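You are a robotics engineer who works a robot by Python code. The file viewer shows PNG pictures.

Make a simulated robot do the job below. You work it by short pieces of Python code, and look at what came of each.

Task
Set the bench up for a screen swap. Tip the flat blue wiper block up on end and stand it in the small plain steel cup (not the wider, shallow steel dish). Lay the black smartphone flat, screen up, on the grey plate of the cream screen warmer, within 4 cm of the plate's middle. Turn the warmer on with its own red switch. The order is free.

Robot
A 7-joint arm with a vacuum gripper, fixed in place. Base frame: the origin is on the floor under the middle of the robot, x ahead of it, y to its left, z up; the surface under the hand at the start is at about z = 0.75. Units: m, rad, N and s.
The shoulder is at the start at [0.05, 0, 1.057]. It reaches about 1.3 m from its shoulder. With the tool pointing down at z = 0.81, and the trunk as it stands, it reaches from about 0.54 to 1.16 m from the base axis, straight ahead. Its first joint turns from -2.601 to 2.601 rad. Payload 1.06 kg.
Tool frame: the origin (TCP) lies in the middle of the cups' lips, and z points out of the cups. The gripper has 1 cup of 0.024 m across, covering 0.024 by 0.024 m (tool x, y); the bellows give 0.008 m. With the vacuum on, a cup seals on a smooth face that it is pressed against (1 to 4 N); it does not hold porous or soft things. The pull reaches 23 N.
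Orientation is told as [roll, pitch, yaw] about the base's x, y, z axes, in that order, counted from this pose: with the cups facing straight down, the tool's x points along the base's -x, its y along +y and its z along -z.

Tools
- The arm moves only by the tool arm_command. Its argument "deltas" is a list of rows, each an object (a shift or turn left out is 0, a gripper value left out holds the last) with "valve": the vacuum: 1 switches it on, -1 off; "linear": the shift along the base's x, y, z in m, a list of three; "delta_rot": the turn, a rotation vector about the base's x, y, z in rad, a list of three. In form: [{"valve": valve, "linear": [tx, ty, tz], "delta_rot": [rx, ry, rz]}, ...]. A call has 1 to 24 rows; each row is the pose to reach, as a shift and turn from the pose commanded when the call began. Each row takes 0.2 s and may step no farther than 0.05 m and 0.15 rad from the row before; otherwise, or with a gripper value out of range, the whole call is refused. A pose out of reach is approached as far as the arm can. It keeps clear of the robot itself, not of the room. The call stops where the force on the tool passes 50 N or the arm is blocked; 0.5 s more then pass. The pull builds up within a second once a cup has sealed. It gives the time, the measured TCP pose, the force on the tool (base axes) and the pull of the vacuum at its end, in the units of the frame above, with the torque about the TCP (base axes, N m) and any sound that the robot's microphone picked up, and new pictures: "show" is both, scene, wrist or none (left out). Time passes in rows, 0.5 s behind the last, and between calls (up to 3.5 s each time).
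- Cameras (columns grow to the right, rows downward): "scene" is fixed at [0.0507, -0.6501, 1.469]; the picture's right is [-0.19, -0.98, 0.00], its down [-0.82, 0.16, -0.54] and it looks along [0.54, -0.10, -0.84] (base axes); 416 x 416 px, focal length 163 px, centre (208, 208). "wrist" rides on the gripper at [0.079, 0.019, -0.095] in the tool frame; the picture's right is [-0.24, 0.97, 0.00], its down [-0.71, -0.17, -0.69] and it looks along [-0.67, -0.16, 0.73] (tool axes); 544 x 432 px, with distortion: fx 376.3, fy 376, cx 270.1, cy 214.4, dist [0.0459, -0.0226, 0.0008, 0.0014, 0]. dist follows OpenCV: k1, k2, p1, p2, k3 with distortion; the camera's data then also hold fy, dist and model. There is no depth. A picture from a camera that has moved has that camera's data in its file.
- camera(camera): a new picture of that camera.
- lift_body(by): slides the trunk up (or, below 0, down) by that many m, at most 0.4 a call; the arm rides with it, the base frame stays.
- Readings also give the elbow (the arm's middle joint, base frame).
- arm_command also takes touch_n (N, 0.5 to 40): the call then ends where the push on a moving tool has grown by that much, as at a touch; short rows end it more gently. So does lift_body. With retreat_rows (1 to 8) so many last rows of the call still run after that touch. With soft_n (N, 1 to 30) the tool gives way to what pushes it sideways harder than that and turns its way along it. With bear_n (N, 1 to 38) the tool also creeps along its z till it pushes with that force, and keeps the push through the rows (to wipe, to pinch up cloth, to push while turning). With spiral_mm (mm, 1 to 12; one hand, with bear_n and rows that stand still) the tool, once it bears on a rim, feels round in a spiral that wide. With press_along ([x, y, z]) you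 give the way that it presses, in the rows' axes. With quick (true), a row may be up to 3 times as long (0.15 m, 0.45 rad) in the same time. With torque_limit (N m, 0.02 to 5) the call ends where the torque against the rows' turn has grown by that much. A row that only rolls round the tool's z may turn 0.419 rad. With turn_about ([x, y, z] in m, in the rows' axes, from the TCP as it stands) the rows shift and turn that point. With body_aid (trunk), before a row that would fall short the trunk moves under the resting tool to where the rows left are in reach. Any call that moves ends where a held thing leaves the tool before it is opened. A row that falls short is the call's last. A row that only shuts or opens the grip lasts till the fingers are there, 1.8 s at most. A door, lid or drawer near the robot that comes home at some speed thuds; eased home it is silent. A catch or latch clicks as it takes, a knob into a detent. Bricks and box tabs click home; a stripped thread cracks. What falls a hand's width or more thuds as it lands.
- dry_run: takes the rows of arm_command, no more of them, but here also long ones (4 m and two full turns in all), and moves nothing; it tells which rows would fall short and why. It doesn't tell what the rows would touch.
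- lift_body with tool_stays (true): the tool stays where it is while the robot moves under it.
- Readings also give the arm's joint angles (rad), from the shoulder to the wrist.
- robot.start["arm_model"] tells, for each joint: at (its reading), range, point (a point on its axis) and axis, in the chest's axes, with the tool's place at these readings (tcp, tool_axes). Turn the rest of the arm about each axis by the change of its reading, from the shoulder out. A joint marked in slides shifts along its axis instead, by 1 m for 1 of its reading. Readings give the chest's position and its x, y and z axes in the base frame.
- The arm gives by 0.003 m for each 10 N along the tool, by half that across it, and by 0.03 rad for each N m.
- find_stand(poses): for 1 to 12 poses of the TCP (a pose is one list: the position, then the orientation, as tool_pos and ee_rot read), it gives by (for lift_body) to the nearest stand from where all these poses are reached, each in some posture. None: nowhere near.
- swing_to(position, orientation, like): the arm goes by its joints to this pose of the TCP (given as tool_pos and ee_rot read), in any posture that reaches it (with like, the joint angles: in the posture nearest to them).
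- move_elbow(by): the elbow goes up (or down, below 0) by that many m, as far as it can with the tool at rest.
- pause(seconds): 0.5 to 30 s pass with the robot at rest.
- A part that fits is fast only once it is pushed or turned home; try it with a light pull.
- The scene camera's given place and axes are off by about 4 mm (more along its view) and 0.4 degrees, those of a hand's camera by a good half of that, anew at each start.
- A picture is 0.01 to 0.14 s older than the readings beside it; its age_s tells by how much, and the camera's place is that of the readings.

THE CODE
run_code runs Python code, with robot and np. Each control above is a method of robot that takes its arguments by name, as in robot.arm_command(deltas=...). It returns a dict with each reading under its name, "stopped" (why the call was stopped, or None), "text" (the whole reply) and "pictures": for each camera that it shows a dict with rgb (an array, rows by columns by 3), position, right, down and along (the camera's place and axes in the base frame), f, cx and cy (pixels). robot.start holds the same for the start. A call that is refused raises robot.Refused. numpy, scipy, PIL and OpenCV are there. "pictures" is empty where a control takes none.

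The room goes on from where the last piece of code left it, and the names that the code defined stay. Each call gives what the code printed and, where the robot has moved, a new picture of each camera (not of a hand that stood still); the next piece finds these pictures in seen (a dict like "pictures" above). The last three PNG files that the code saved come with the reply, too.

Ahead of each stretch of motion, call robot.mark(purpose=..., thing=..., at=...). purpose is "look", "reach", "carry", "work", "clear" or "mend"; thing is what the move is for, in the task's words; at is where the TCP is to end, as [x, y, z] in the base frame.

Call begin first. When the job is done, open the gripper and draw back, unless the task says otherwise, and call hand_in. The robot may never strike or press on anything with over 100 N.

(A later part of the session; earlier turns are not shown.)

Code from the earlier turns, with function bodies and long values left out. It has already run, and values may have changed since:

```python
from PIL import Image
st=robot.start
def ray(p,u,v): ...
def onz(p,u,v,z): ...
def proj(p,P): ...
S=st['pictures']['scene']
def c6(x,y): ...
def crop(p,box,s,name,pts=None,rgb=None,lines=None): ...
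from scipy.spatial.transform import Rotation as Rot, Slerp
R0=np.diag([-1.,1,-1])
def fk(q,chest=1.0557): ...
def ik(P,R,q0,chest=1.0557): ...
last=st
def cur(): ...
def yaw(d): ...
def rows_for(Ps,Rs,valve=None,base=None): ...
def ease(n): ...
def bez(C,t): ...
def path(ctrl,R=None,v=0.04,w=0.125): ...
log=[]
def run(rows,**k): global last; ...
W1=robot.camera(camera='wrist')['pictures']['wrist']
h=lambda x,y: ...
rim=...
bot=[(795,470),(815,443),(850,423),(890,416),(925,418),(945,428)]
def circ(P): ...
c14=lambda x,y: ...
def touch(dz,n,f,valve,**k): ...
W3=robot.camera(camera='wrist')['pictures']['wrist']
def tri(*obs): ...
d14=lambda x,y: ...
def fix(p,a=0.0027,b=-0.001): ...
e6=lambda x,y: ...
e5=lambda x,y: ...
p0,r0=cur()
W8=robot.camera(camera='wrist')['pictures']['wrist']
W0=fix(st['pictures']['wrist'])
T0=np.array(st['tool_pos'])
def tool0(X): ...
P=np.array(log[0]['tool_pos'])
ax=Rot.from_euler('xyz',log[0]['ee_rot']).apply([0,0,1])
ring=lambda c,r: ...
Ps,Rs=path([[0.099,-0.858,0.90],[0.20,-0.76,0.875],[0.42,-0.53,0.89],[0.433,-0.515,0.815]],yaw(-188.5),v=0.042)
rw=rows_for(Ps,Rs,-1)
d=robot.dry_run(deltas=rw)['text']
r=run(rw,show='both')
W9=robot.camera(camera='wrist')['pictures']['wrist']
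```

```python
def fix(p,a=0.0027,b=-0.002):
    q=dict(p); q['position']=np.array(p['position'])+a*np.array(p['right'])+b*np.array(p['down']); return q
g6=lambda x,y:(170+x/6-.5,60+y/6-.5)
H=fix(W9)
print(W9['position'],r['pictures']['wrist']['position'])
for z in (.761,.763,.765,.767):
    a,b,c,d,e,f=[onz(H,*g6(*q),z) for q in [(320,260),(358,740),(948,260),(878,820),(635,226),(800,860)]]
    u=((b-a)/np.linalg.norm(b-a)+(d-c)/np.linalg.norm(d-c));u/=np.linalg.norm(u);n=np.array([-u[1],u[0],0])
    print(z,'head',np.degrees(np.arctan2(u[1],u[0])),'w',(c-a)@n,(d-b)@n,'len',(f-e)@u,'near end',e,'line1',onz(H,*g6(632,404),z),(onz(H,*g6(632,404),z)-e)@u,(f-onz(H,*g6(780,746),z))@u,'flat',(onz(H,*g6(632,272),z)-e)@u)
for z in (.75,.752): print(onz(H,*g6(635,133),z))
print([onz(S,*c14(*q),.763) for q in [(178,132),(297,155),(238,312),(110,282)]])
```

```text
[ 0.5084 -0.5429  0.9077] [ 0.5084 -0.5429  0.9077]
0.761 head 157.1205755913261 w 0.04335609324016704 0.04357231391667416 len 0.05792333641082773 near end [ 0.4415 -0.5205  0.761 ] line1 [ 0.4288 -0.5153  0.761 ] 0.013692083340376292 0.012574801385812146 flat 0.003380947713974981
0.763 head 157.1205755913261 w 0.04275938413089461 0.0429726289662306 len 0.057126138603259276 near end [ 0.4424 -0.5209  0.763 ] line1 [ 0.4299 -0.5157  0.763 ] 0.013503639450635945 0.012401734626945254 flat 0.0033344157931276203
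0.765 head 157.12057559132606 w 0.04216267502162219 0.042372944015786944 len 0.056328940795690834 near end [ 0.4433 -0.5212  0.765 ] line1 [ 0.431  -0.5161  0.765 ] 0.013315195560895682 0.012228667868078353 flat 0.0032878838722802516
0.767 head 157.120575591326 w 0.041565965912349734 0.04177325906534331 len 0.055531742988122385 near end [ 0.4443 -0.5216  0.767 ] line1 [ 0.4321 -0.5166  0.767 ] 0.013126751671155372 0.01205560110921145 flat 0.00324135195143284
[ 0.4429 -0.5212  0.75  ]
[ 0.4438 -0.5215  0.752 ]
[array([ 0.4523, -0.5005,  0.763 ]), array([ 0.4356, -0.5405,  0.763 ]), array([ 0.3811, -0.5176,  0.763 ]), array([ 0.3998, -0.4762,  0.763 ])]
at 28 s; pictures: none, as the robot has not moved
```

```python
z=.765
a,b,c,d,e,f=[onz(H,*g6(*q),z) for q in [(320,260),(358,740),(948,260),(878,820),(635,226),(800,860)]]
u=np.array([np.cos(np.radians(157.1)),np.sin(np.radians(157.1)),0]);n=np.array([-u[1],u[0],0])
E=e+n*(((a+c)/2-e)@n); Gp=E+0.0145*u; print(Gp)
robot.mark(purpose='reach',thing='blue wiper block',at=[float(v) for v in Gp])
Ps,Rs=path([[Gp[0],Gp[1],0.775]],None,v=0.016)
r=run(rows_for(Ps,Rs,-1),show='wrist')
W10=robot.camera(camera='wrist')['pictures']['wrist']
print(W10['position'],r['pictures']['wrist']['position'])
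crop(fix(W10),(170,110,370,290),6,'a.png',lines=[ring(Gp,.012),[E+n*.021,E+n*.021+u*.0563,E-n*.021+u*.0563,E-n*.021,E+n*.021],ring(cur()[0],.012)])
```

```text
[ 0.43   -0.5156  0.765 ]
time: 28.6
tool_pos: [0.4288, -0.5161, 0.775]
ee_rot: [-0.003, -0.005, 2.992]
wrist_force: [0.2, 0.1, 0.2]
ft_torque: [0.0, 0.02, 0.0]
pull: 0.2
joint angles: [0.937, 1.435, 0.063, 0.105, -0.002, -1.44, 2.354]
elbow: [0.371, -0.4378, 0.983]
joints allow a turn about the tool's z of: [0.524, -5.236]
trunk travel left (down, up): [-0.552, 0.158]
chest position: [-0.0002, -0.0005, 1.0557]
chest axes: [[1.0, 0.0, 0.0], [0.0, 1.0, 0.0001], [0.0, -0.0001, 1.0]]
[ 0.5046 -0.5465  0.8714] [ 0.5046 -0.5465  0.8714]
at 29 s; pictures: scene, wrist, a.png
```

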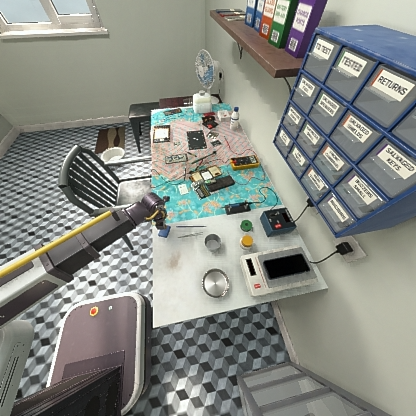

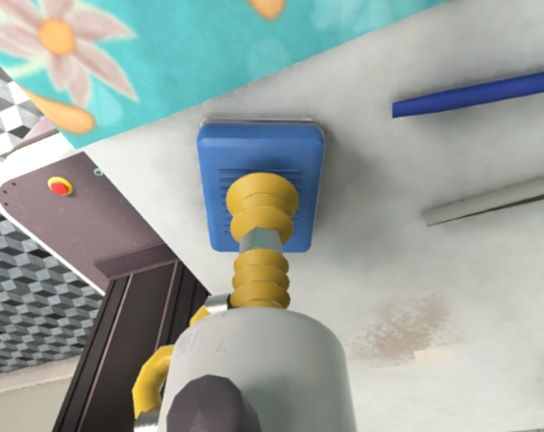

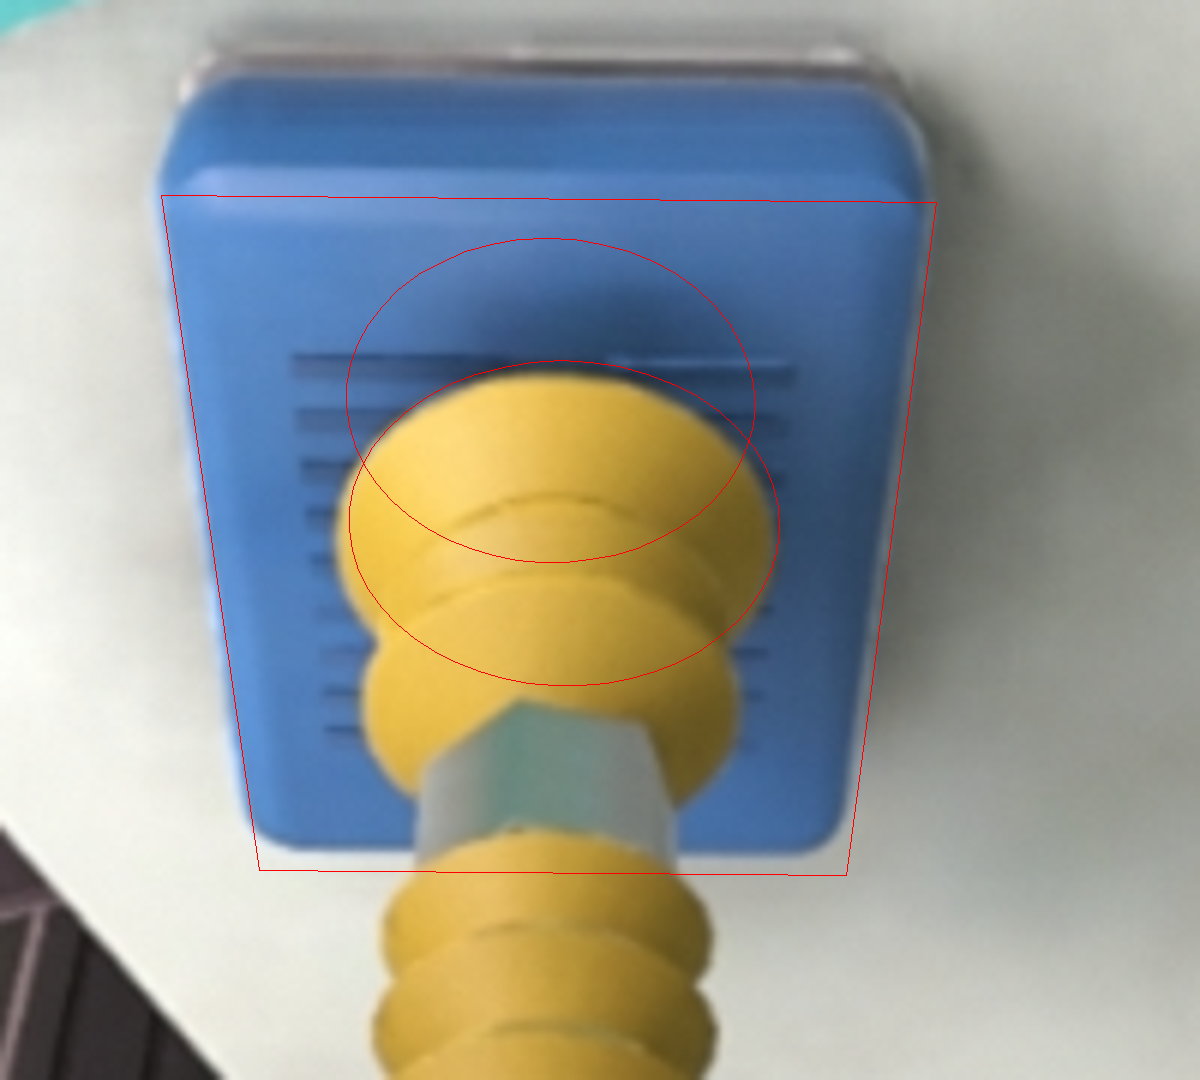

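```python
r=run([{'linear':[float(v) for v in (-0.002*u*min(1,(i+1)/1)+[0,0,-0.003*(i+1)])],'valve':1} for i in range(7)],touch_n=2.5,show='wrist')
W11=robot.camera(camera='wrist')['pictures']['wrist']
crop(fix(W11),(170,120,370,300),6,'a.png')
```

```text
time: 30.3
tool_pos: [0.4302, -0.5165, 0.7635]
ee_rot: [-0.001, -0.005, 2.992]
wrist_force: [0.2, 0.1, 1.0]
ft_torque: [-0.05, 0.03, 0.02]
pull: 22.8
joint angles: [0.935, 1.417, 0.065, 0.106, -0.002, -1.422, 2.356]
elbow: [0.3725, -0.4368, 0.9714]
joints allow a turn about the tool's z of: [0.524, -5.236]
trunk travel left (down, up): [-0.552, 0.158]
chest position: [-0.0002, -0.0004, 1.0556]
chest axes: [[1.0, 0.0, 0.0], [0.0, 1.0, 0.0], [0.0, 0.0, 1.0]]
stopped in row 6: the force on the tool changed by as much as was asked; the commanded pose now lies on the row's line, as far along as the tool got
at 30 s; pictures: scene, wrist, a.png
```

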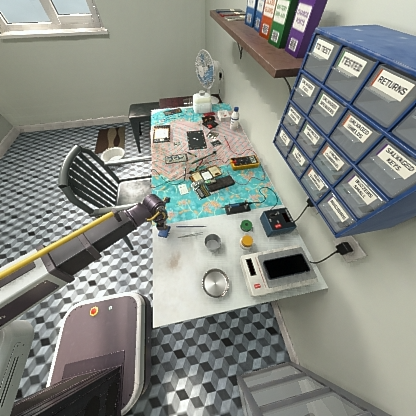

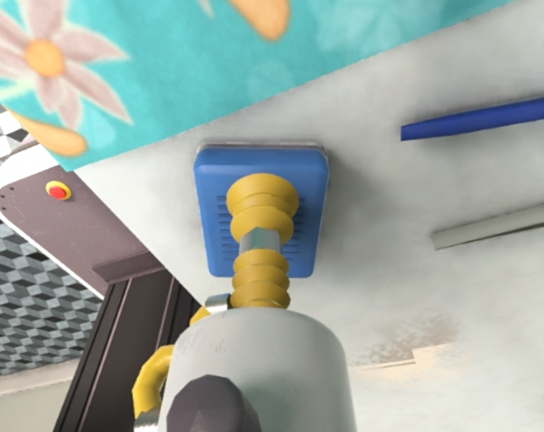

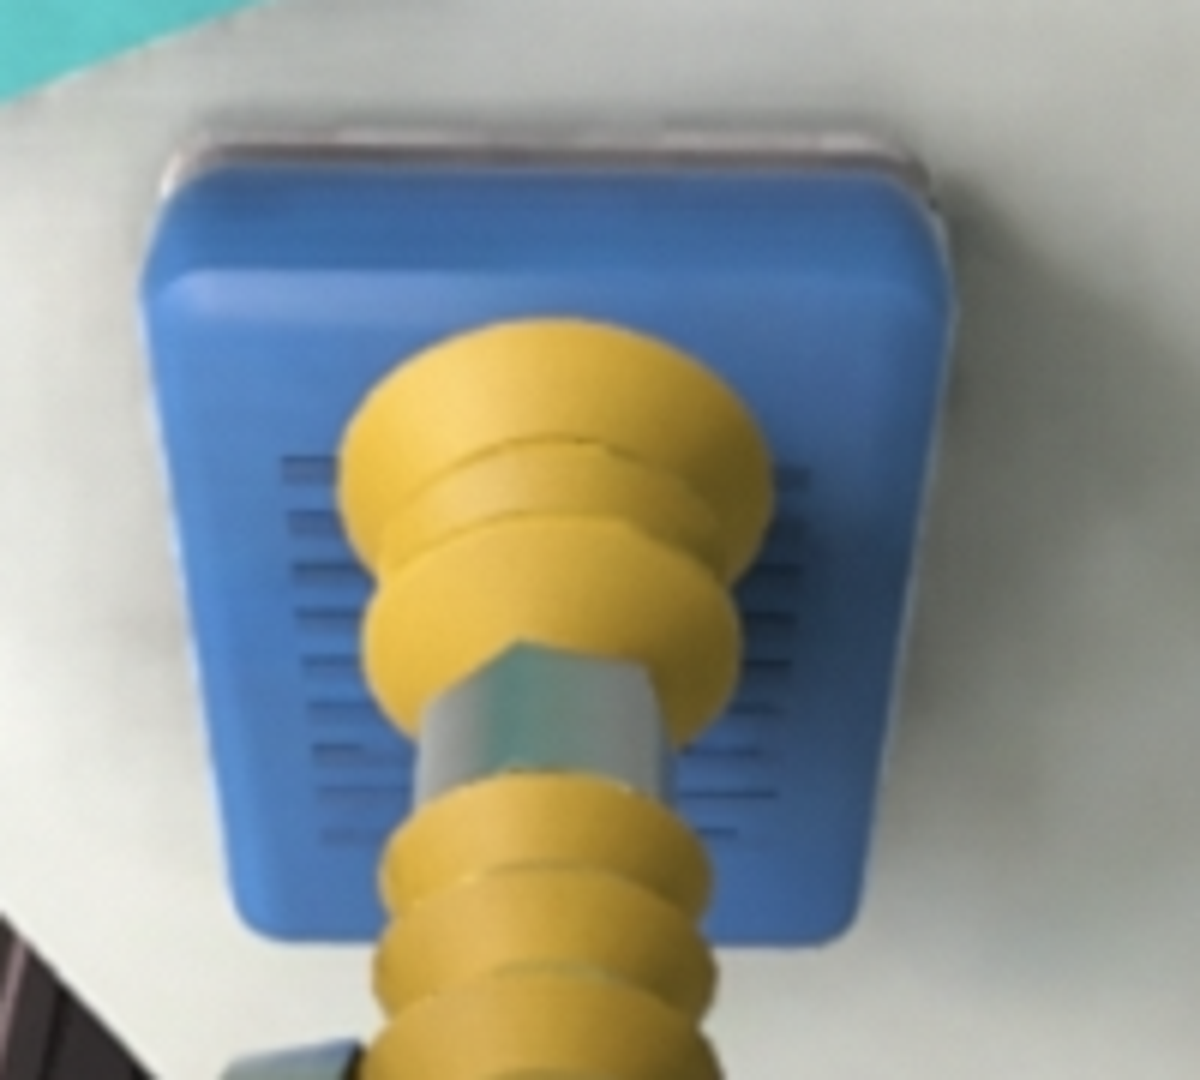

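```python
k6=lambda x,y:(170+x/6-.5,120+y/6-.5)
def fix(p,a=0.0031,b=-0.0027):
    q=dict(p); q['position']=np.array(p['position'])+a*np.array(p['right'])+b*np.array(p['down']); return q
J=fix(W11);Pg,Rg=cur()
for nm,q,z in [('lip',(555,318),.764),('top end',(550,273),.7625),('bot end',(280,941),.763),('bot end',(810,947),.763),('L',(141,300),.7625),('R',(952,310),.7625),('L',(232,890),.7625),('R',(861,900),.7625),('under',(550,128),.751)]:
    X=onz(J,*k6(*q),z)-Pg; print(nm,round(X@u,4),round(X@n,4))
BL=np.array([Rg.inv().apply(u*a+n*b+np.array([0,0,c])) for a in(-0.014,0.0435) for b in(-.0215,.0215) for c in (0,-.013)])
C=np.array([0.305,-0.719]);SH=np.array([0.0498,-0.0004])
th=lambda P:np.degrees(np.arctan2(P[1]-SH[1],P[0]-SH[0]))
er=np.r_[(C-SH)/np.linalg.norm(C-SH),0];el=np.array([-er[1],er[0],0])
def inplane(P,phi,j7): return yaw(th(P))*Rot.from_euler('y',-phi,degrees=True)*yaw(-j7)
j7g=(th(Pg)-np.degrees(2.992))%360; j7f=(180-(np.degrees(2.992)-157.1)); print(j7g,j7f)
Pf=np.r_[C,0.862]+0.003*er; Rf=inplane(Pf,78,j7f)
print(np.c_[(Rf.apply(BL)+Pf-np.r_[C,0])@np.c_[er,el,[0,0,1]]])
def carry(p0):
    s=ease(15); Ps=[bez([p0,(p0+Pf)/2*[1,1,0]+[0,0,0.89],Pf],x) for x in s]
    return Ps,[inplane(P,78*x,j7g+(j7f-j7g)*x) for P,x in zip(Ps,s)]
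Ps,Rs=carry(Pg+[0,0,.11]);q=np.array(last['joint angles'])
for P,R in zip(Ps,Rs):
    q=ik(P,R,q,1.0556+.11);print(P,q,(R.apply(BL)+P)[:,2].min().round(3))
print(robot.dry_run(deltas=rows_for([P-[0,0,.11] for P in Ps],Rs,1))['text'])
```

```text
lip -0.0119 -0.0006
top end -0.0137 -0.0009
bot end 0.0424 -0.0196
bot end 0.0426 0.0167
L -0.0117 -0.0223
R -0.0116 0.0201
L 0.0375 -0.0225
R 0.038 0.0198
under -0.0151 -0.0011
134.96370986421462 165.6710276968577
[[ 0.0058  0.0215  0.8757]
 [ 0.0186  0.0215  0.8731]
 [ 0.0058 -0.0215  0.8757]
 [ 0.0186 -0.0215  0.8731]
 [-0.0058  0.0215  0.8194]
 [ 0.0069  0.0215  0.8168]
 [-0.0058 -0.0215  0.8194]
 [ 0.0069 -0.0215  0.8168]]
[ 0.4282 -0.5198  0.874 ] [ 0.942   1.4174  0.0626  0.1036  0.0002 -1.3956  2.3637] 0.86
[ 0.4222 -0.5297  0.8754] [ 0.9585  1.4166  0.0586  0.0996  0.0002 -1.3293  2.3894] 0.858
[ 0.4128 -0.5453  0.8773] [ 0.984   1.4121  0.0526  0.0936  0.0003 -1.2213  2.4302] 0.855
[ 0.4028 -0.5617  0.8786] [ 1.0102  1.403   0.047   0.088   0.0005 -1.1033  2.4729] 0.852
[ 0.3929 -0.5782  0.8794] [ 1.0358  1.3895  0.0422  0.0832  0.0006 -0.9808  2.5157] 0.848
[ 0.383  -0.5946  0.8796] [ 1.0606  1.3715  0.0384  0.0794  0.0008 -0.8539  2.5585] 0.844
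[ 0.373  -0.611   0.8793] [ 1.0848  1.3494  0.0358  0.0768  0.001  -0.7229  2.6011] 0.841
[ 0.3631 -0.6274  0.8783] [ 1.1083  1.3237  0.0343  0.0753  0.0013 -0.5883  2.6437] 0.837
[ 0.3532 -0.6439  0.8768] [ 1.1311  1.2949  0.0344  0.0754  0.0019 -0.4506  2.6861] 0.833
[ 0.3432 -0.6603  0.8748] [ 1.1533  1.2638  0.0359  0.0769  0.0028 -0.3106  2.728 ] 0.829
[ 0.3333 -0.6767  0.8722] [ 1.1748  1.2313  0.0391  0.0801  0.0054 -0.1692  2.7683] 0.826
[ 0.3234 -0.6931  0.869 ] [ 1.1956  1.1984  0.0441  0.0851  0.034  -0.0273  2.7826] 0.822
[ 0.3139 -0.7087  0.8654] [ 1.2147  1.1675  0.0503  0.0913 -0.0087  0.107   2.8661] 0.819
[ 0.308  -0.7186  0.8629] [ 1.2265  1.1486  0.055   0.096  -0.0051  0.1911  2.8881] 0.817
[ 0.306  -0.7218  0.862 ] [ 1.2304  1.1424  0.0567  0.0977 -0.0044  0.2189  2.896 ] 0.817
every row is in reach
at 30 s; pictures: scene, wrist
```

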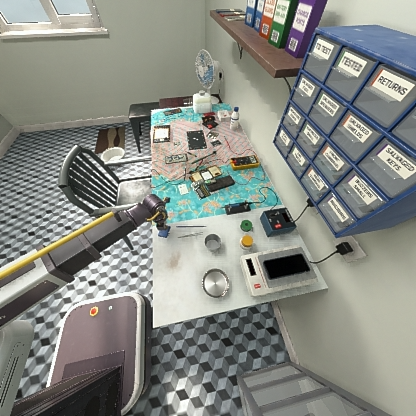

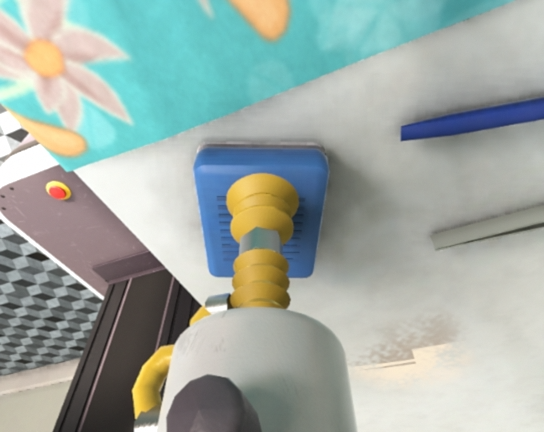

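```python
BL=np.array([Rg.inv().apply(u*a+n*b+np.array([0,0,c])) for a in(-0.014,0.043) for b in(-.022,.0205) for c in (0,-.012)])
robot.mark(purpose='carry',thing='blue wiper block',at=[0.308,-0.727,0.799])
last=robot.lift_body(by=0.11);log.append(last);print(last['text'])
assert last['pull']>15
Ps,Rs=carry(cur()[0]); rw=rows_for(Ps,Rs,1)
d=robot.dry_run(deltas=rw)['text'];print(d)
assert 'every row' in d
r=run(rw,show='both')
W12=robot.camera(camera='wrist')['pictures']['wrist']
def boxlines(P,R):
    V=R.apply(BL)+P; return [[V[i],V[j]] for i in range(8) for j in range(i) if bin(i^j).count('1')==1]
crop(fix(W12),(122,110,402,400),4,'a.png',lines=[ring([*C,.8],.0355),ring([*C,.752],.028)]+boxlines(*cur()))
crop(r['pictures']['scene'],(130,200,260,310),8,'b.png')
```

```text
time: 32.1
tool_pos: [0.4299, -0.5166, 0.8736]
ee_rot: [-0.001, -0.005, 2.992]
wrist_force: [0.3, -0.2, 0.1]
ft_torque: [-0.02, -0.02, -0.01]
pull: 23.0
joint angles: [0.935, 1.419, 0.065, 0.106, -0.002, -1.424, 2.356]
elbow: [0.3735, -0.4369, 1.0811]
trunk travel left (down, up): [-0.662, 0.048]
chest position: [-0.0, -0.0002, 1.164]
chest axes: [[1.0, 0.0, 0.0], [0.0, 1.0, 0.0], [0.0, 0.0, 1.0]]
every row is in reach
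time: 35.4
tool_pos: [0.3078, -0.7226, 0.8606]
ee_rot: [0.882, 1.244, 2.818]
wrist_force: [-0.7, 1.2, 0.5]
ft_torque: [-0.01, -0.05, -0.01]
pull: 22.8
joint angles: [1.23, 1.143, 0.058, 0.098, 0.0, 0.223, 2.889]
elbow: [0.2161, -0.4576, 0.9426]
joints allow a turn about the tool's z of: [0.175, -5.934]
trunk travel left (down, up): [-0.662, 0.048]
chest position: [-0.0, -0.0001, 1.164]
chest axes: [[1.0, 0.0, 0.0], [0.0, 1.0, -0.0001], [0.0, 0.0001, 1.0]]
at 35 s; pictures: scene, wrist, a.png, b.png
```

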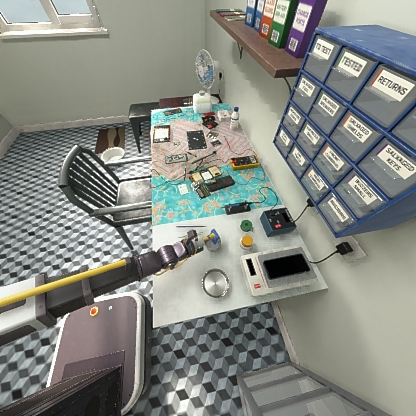

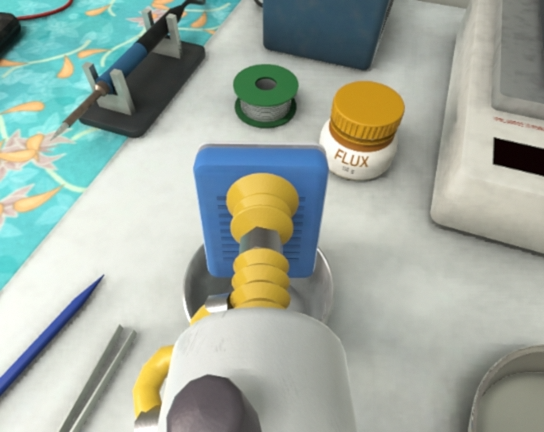

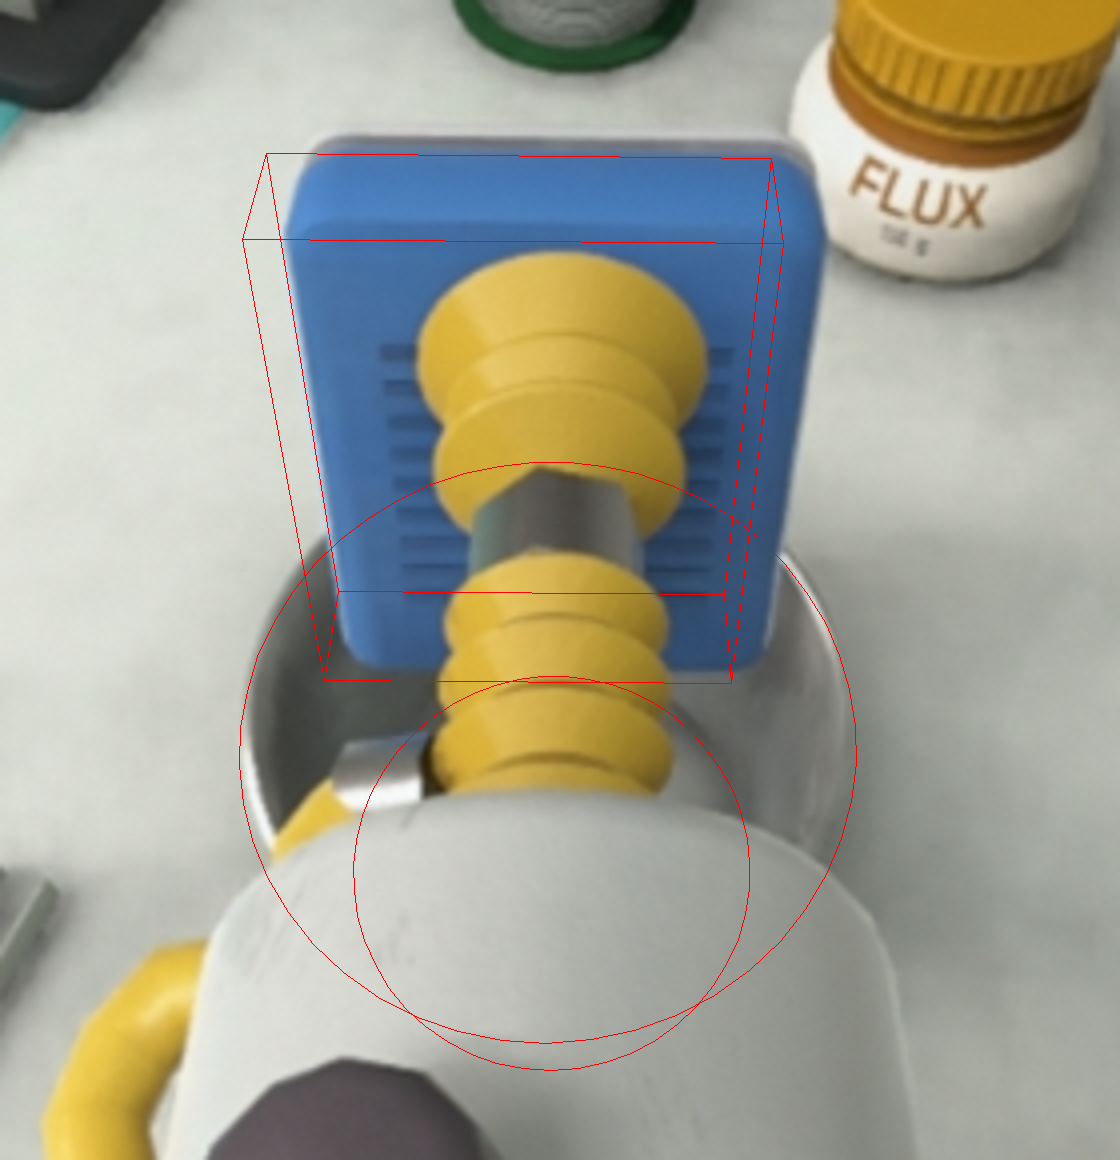

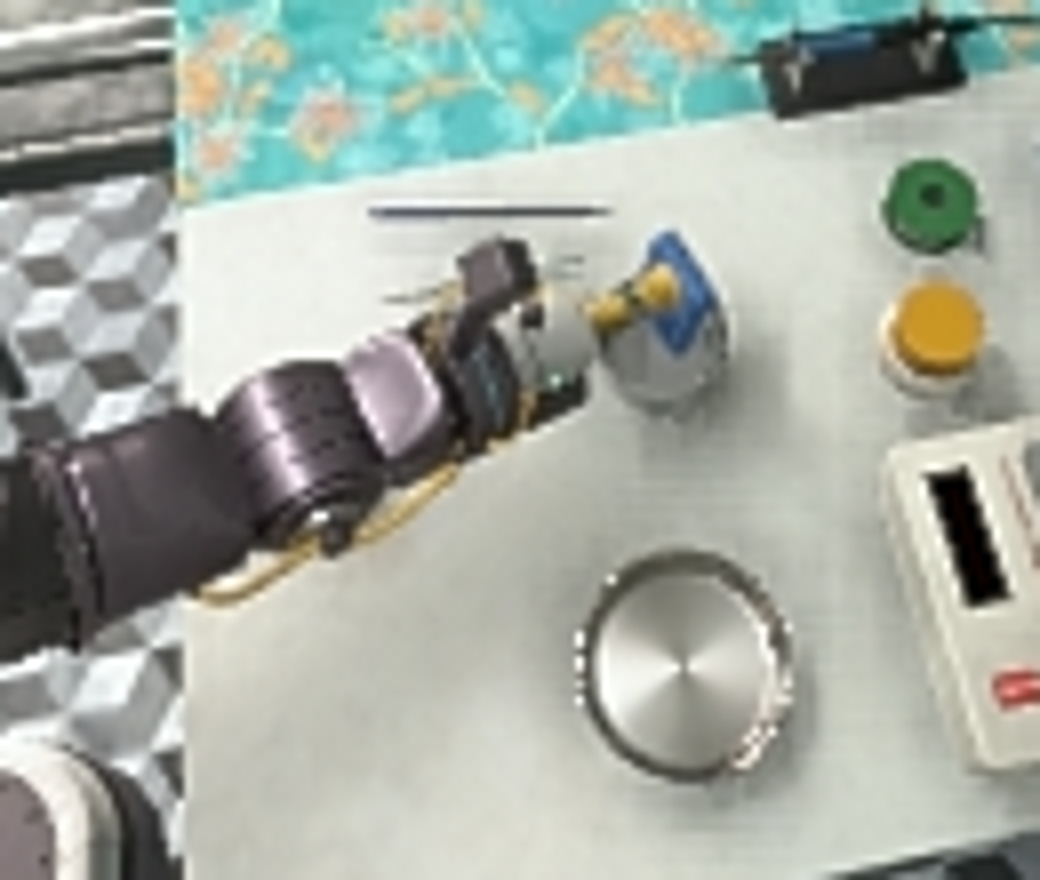

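```python
sc=[(0,S)]+[(l['time'],l['pictures']['scene']) for l in log if 'scene' in l.get('pictures',{}) and l['time']>23]
now=[robot.camera(camera='scene')['pictures']['scene'] for i in range(8)]
av2=np.mean([p['rgb'] for p in now],0)
tiles=[np.array(Image.fromarray(p['rgb']).crop((238,250,278,298)).resize((320,384),Image.BICUBIC)) for t,p in sc]
print([t for t,p in sc]);Image.fromarray(np.hstack(tiles)).save('a.png')
P,R=cur();ax=R.apply([0,0,1]);print(ax,np.degrees(np.arcsin(ax[2])),R.apply(Rg.inv().apply(u)))
crop(S,(170,218,230,263),20,'b.png',[P+ax*x for x in (0,.053,.1,.193)],av2,lines=boxlines(P,R)+[ring([*C,.8],.0355)])
print(W12['position'],P+R.apply(R0@[.079,.019,-.095]),W11['position'],Pg+Rg.apply(R0@[.079,.019,-.095]))
print(fk(np.array(last['joint angles']),1.164)[0],fk(np.array(log[-3]['joint angles']),1.0556)[0])
```

```text
[0, 24.0, 27.6, 35.4]
[-0.3252  0.9234  0.204 ] 11.773132128827987 [-0.0716  0.1858 -0.98  ]
[ 0.2802 -0.6486  0.9616] [ 0.2839 -0.65    0.9595] [ 0.5057 -0.5463  0.8596] [ 0.5059 -0.5472  0.8581]
[ 0.3067 -0.7234  0.861 ] [ 0.4312 -0.5169  0.763 ]
at 35 s; pictures: a.png, b.png
```

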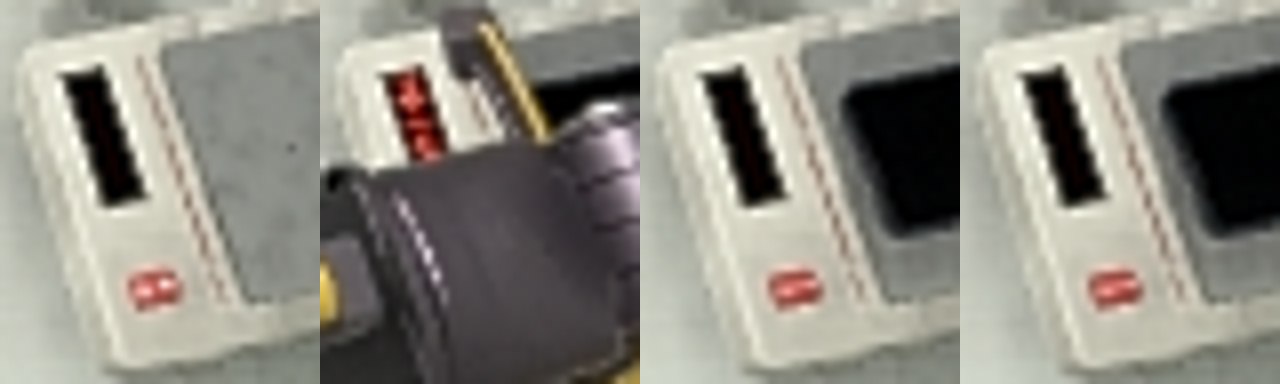

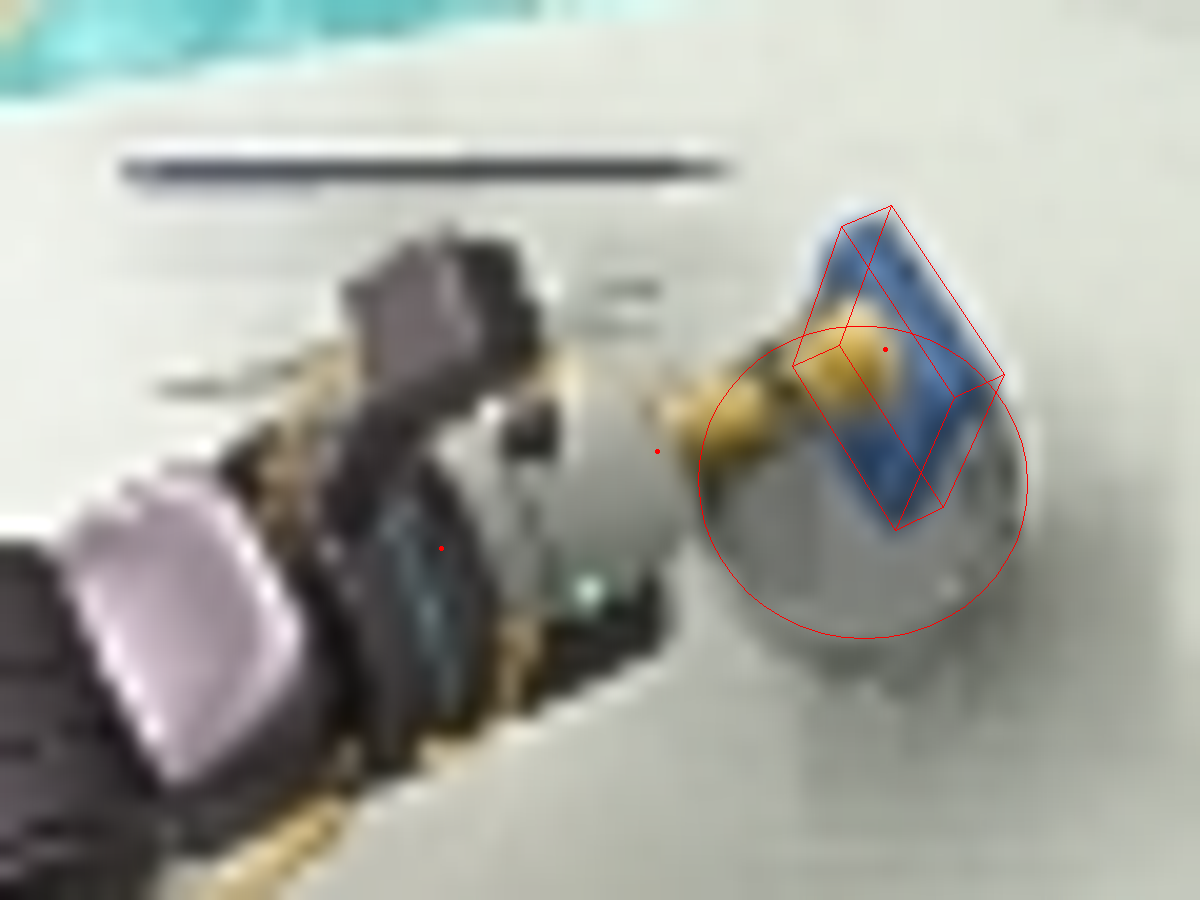

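```python
P,R=cur()
Rn=Rot.from_rotvec(-el*np.radians(1.8))*R; print(Rn.apply([0,0,1]))
Ps,Rs=path([P+0.006*er+[0,0,-0.046]],Rn,v=0.012)
r=run(rows_for(Ps,Rs,1),show='both')
W13=robot.camera(camera='wrist')['pictures']['wrist']
def camR(p): return np.c_[p['right'],p['down'],p['along']]
def held(p,X): return (camR(p)@camR(W11).T@(np.atleast_2d(X)-W11['position']).T).T+p['position']
def bl2(p):
    V=held(p,Rg.apply(BL)+Pg); return [[V[i],V[j]] for i in range(8) for j in range(i) if bin(i^j).count('1')==1]
for p in (W12,W13): print((held(p,Pg)-np.r_[C,0])@np.c_[er,el,[0,0,1]])
crop(fix(W13),(122,110,402,400),4,'a.png',lines=[ring([*C,.8],.0355),ring([*C,.752],.028)]+bl2(W13))
crop(r['pictures']['scene'],(170,218,230,263),20,'b.png',lines=[ring([*C,.8],.0355)])
```

```text
[-0.3272  0.9289  0.1732]
time: 37.1
tool_pos: [0.3087, -0.7281, 0.8159]
ee_rot: [0.935, 1.266, 2.87]
wrist_force: [-1.1, 0.4, 0.0]
ft_torque: [0.0, 0.02, -0.02]
pull: 23.0
joint angles: [1.23, 1.077, 0.072, 0.112, -0.005, 0.314, 2.899]
elbow: [0.2148, -0.4696, 0.8951]
joints allow a turn about the tool's z of: [0.0, -5.934]
trunk travel left (down, up): [-0.662, 0.048]
chest position: [-0.0, -0.0002, 1.164]
chest axes: [[1.0, 0.0, 0.0], [0.0, 1.0, 0.0], [0.0, 0.0, 1.0]]
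[[ 0.0037 -0.0022  0.8632]]
[[ 0.0111 -0.0019  0.8163]]
at 37 s; pictures: scene, wrist, a.png, b.png
```

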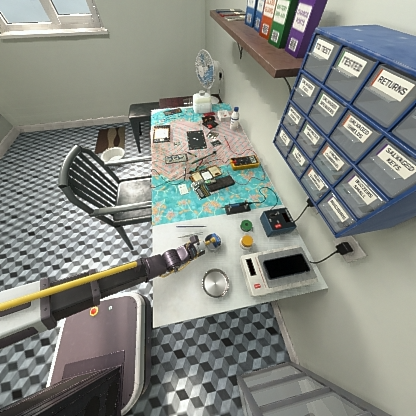

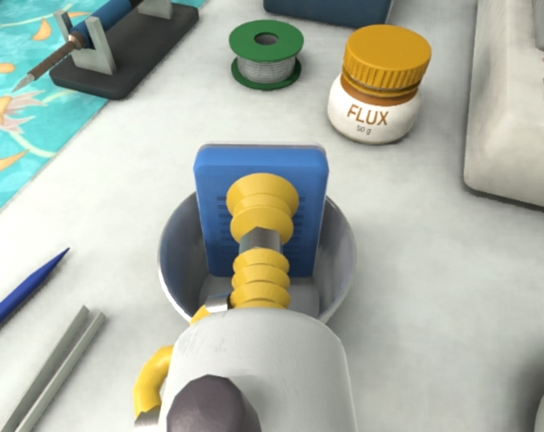

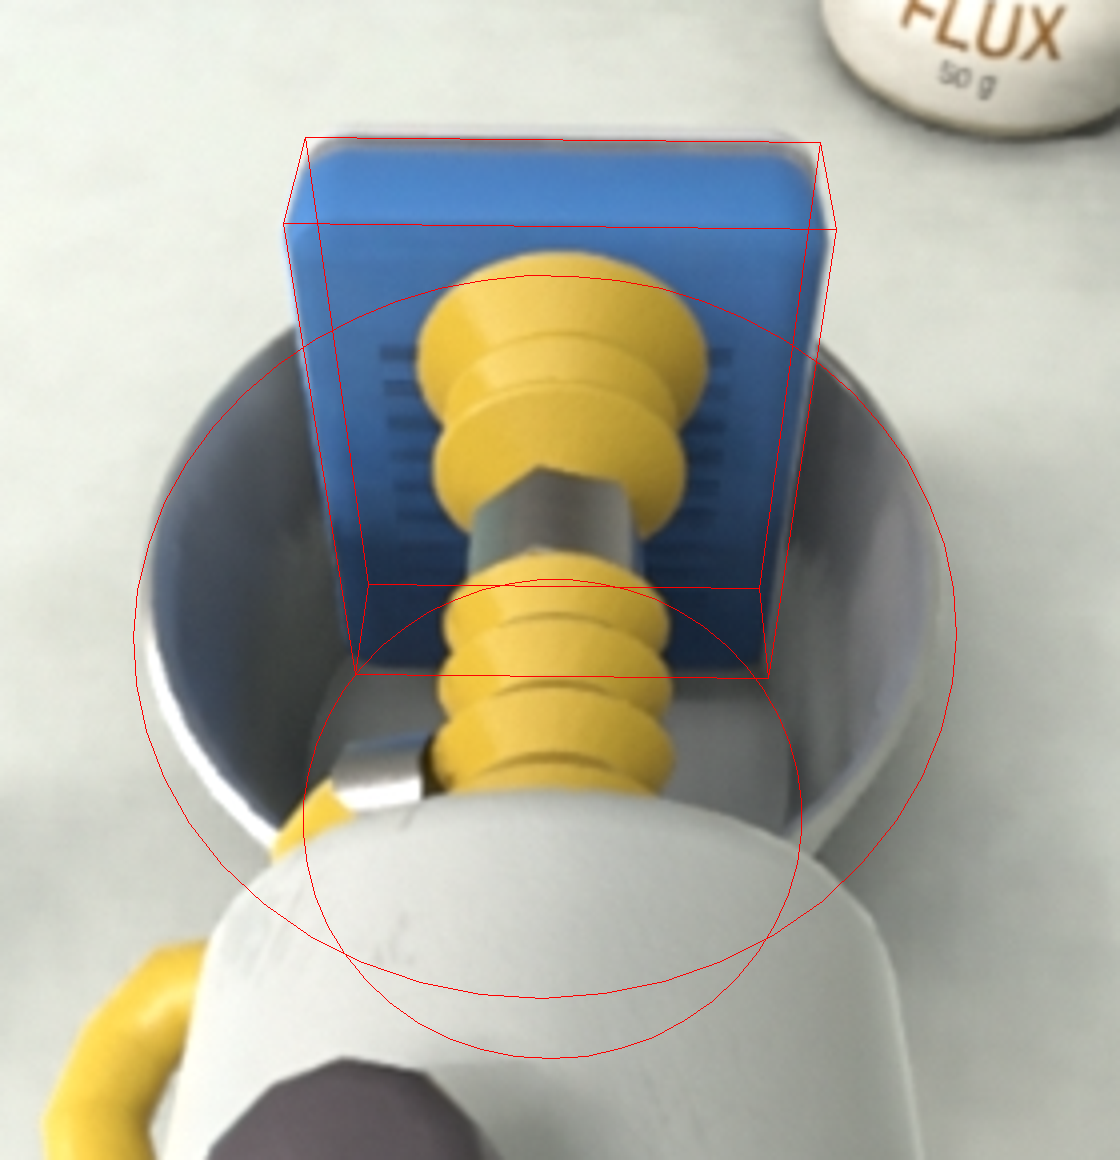

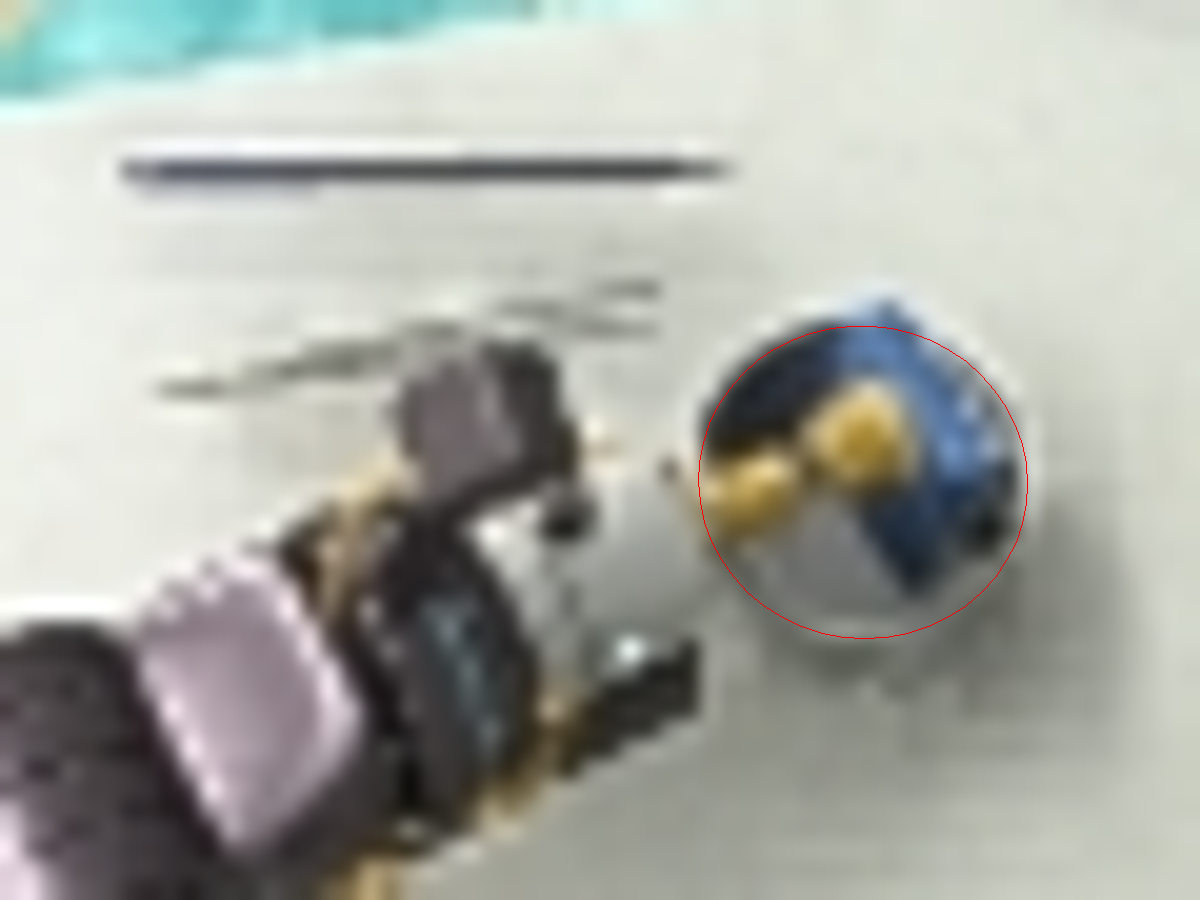

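```python
m4=lambda x,y:(122+x/4-.5,110+y/4-.5)
r13=[(297,325),(220,388),(165,490),(144,600),(160,720),(215,810),(268,858),(818,343),(880,405),(930,510),(942,610),(915,735),(860,815),(815,855)]
r12=[(327,535),(270,615),(242,720),(250,810),(272,862),(780,548),(830,620),(851,720),(846,800),(822,862)]
for z in (.795,.798,.801):
    print(z,[circ([onz(fix(p),*f(*q),z) for q in Q])[0] for p,f,Q in [(W12,m4,r12),(W13,m4,r13),(W1,h,rim)]])
dz=[.004,.008,.011,.013,.015,.017,.019,.021,.023,.025]
r=run([{'linear':[float(v) for v in 0.002*er*min(1,(i+1)/2)+[0,0,-d]],'valve':1} for i,d in enumerate(dz)],touch_n=2,show='both')
W14=robot.camera(camera='wrist')['pictures']['wrist']
crop(fix(W14),(122,110,402,400),4,'a.png',lines=[ring([*C,.8],.0355),ring([*C,.752],.028)]+bl2(W14))
crop(r['pictures']['scene'],(170,218,230,263),20,'b.png',lines=[ring([*C,.8],.0355)])
```

```text
0.795 [array([ 0.3067, -0.7231,  0.0366]), array([ 0.3076, -0.725 ,  0.0369]), array([ 0.305 , -0.7261,  0.0365])]
0.798 [array([ 0.3062, -0.7218,  0.036 ]), array([ 0.3069, -0.7232,  0.036 ]), array([ 0.3053, -0.7212,  0.0358])]
0.801 [array([ 0.3057, -0.7205,  0.0353]), array([ 0.3062, -0.7215,  0.035 ]), array([ 0.3055, -0.7162,  0.035 ])]
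time: 39.1
tool_pos: [0.3095, -0.7302, 0.8001]
ee_rot: [0.932, 1.266, 2.866]
wrist_force: [0.7, -0.3, 0.1]
ft_torque: [0.07, -0.01, 0.01]
pull: 22.8
joint angles: [1.229, 1.058, 0.077, 0.115, 0.0, 0.332, 2.894]
elbow: [0.2158, -0.4692, 0.887]
joints allow a turn about the tool's z of: [0.0, -5.934]
trunk travel left (down, up): [-0.659, 0.051]
chest position: [-0.0001, -0.0001, 1.164]
chest axes: [[1.0, 0.0, 0.0001], [0.0, 1.0, -0.0001], [-0.0001, 0.0001, 1.0]]
stopped in row 8: the force on the tool changed by as much as was asked; the commanded pose now lies on the row's line, as far along as the tool got
at 39 s; pictures: scene, wrist, a.png, b.png
```

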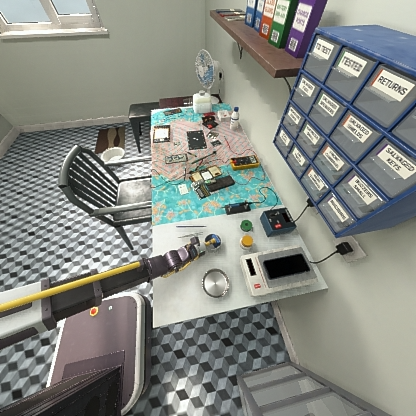

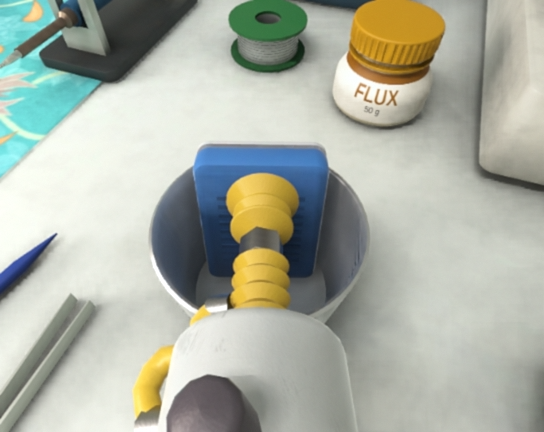

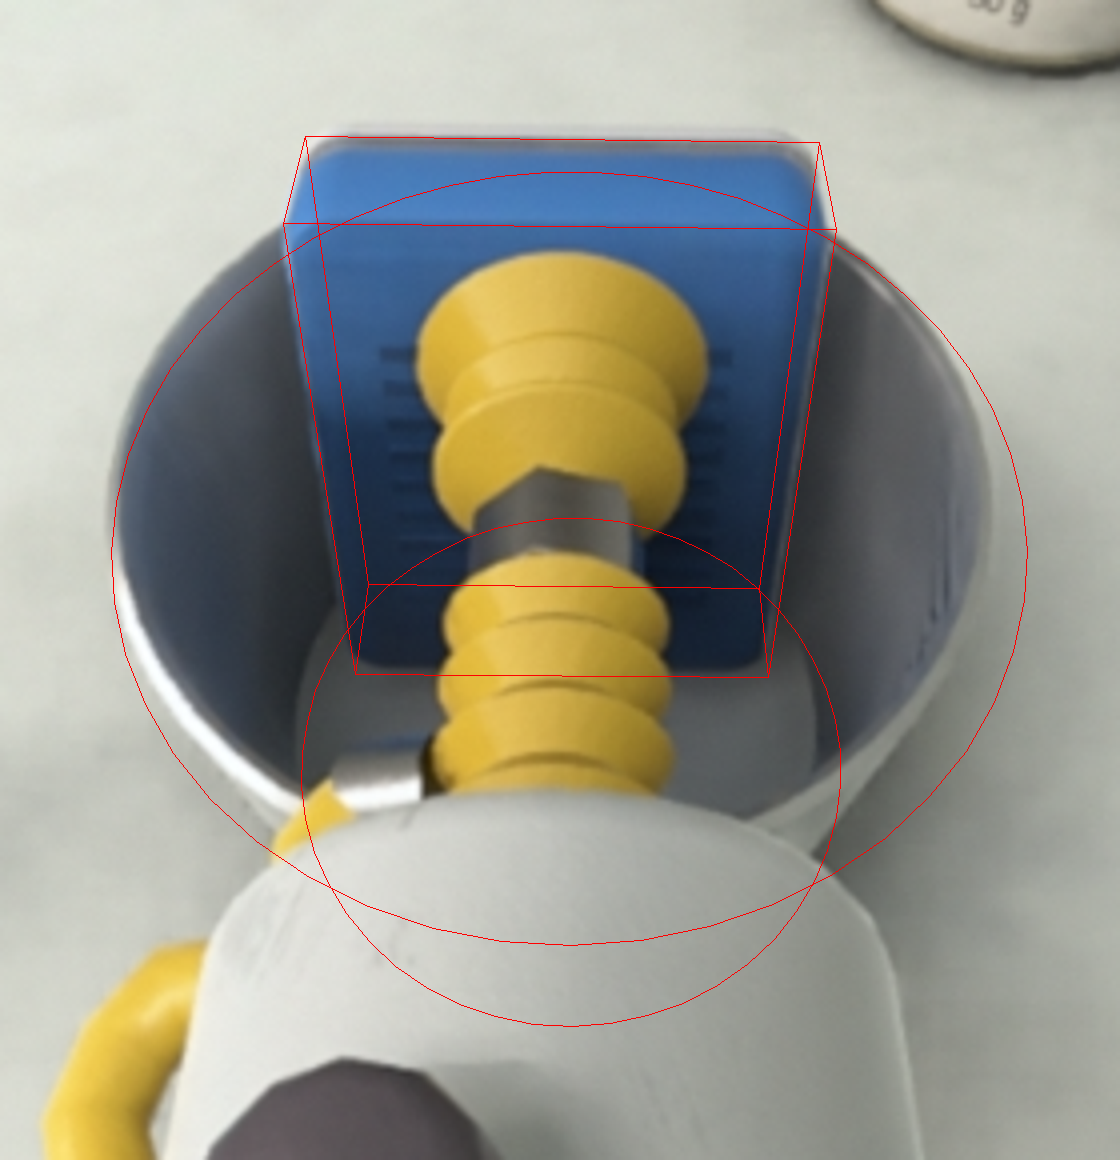

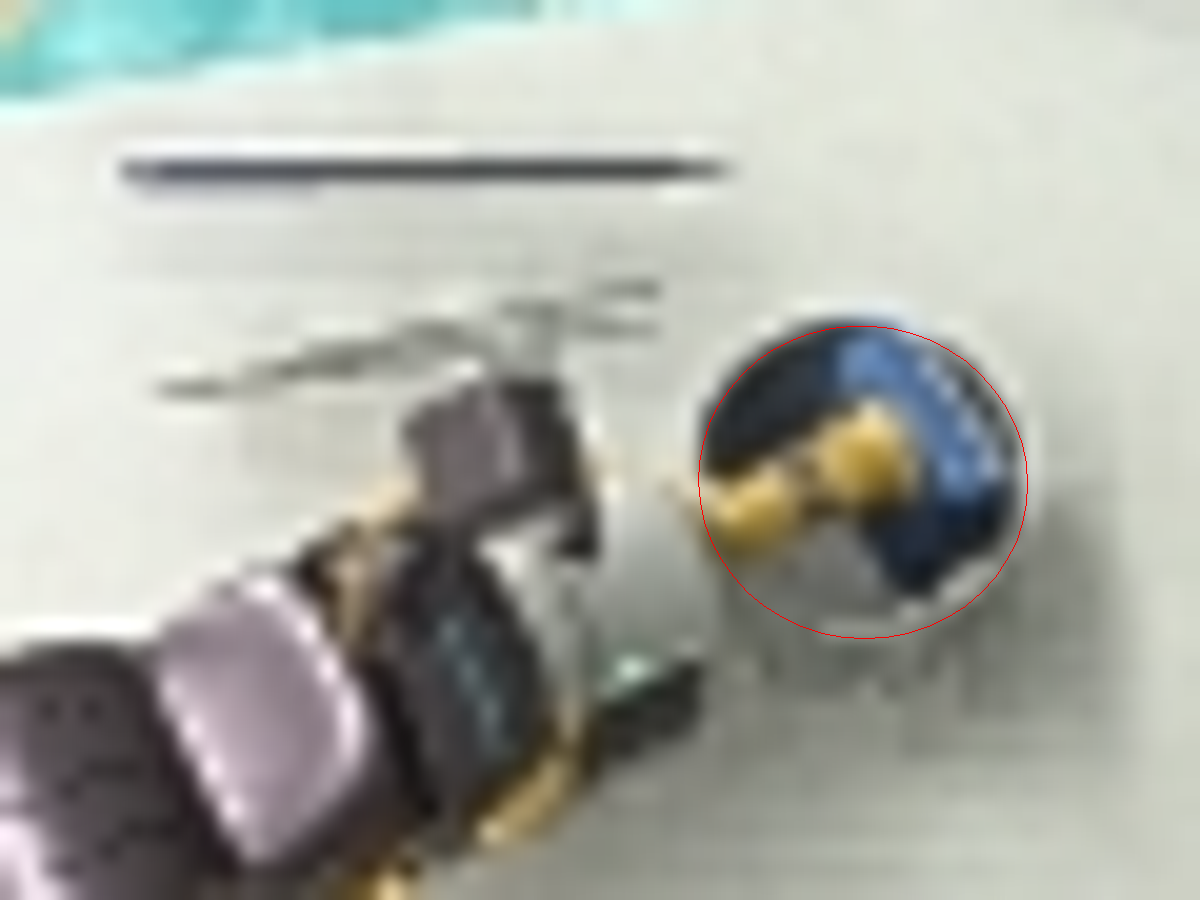

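```python
P,R=cur()
robot.mark(purpose='clear',thing='blue wiper block',at=[float(v) for v in P-0.025*er+[0,0,.05]])
rw=[{'valve':-1}]*5+[{'valve':-1,'linear':[float(v) for v in -a*er+[0,0,b]]} for a,b in [(.004,.002),(.011,.008),(.017,.022),(.022,.04),(.025,.05)]]
r=run(rw,show='both')
W15=robot.camera(camera='wrist')['pictures']['wrist']
crop(fix(W15),(122,110,402,400),4,'a.png')
crop(r['pictures']['scene'],(170,218,290,308),10,'b.png')
```

```text
time: 42.0
tool_pos: [0.3003, -0.7072, 0.852]
ee_rot: [0.957, 1.266, 2.891]
wrist_force: [0.5, 0.0, 0.3]
ft_torque: [-0.02, 0.0, -0.05]
pull: 0.0
joint angles: [1.23, 1.108, 0.054, 0.093, -0.002, 0.288, 2.89]
elbow: [0.2048, -0.4437, 0.9288]
joints allow a turn about the tool's z of: [0.0, -5.934]
trunk travel left (down, up): [-0.659, 0.051]
chest position: [-0.0, -0.0003, 1.164]
chest axes: [[1.0, 0.0, 0.0], [0.0, 1.0, 0.0001], [0.0, -0.0001, 1.0]]
at 42 s; pictures: scene, wrist, a.png, b.png
```

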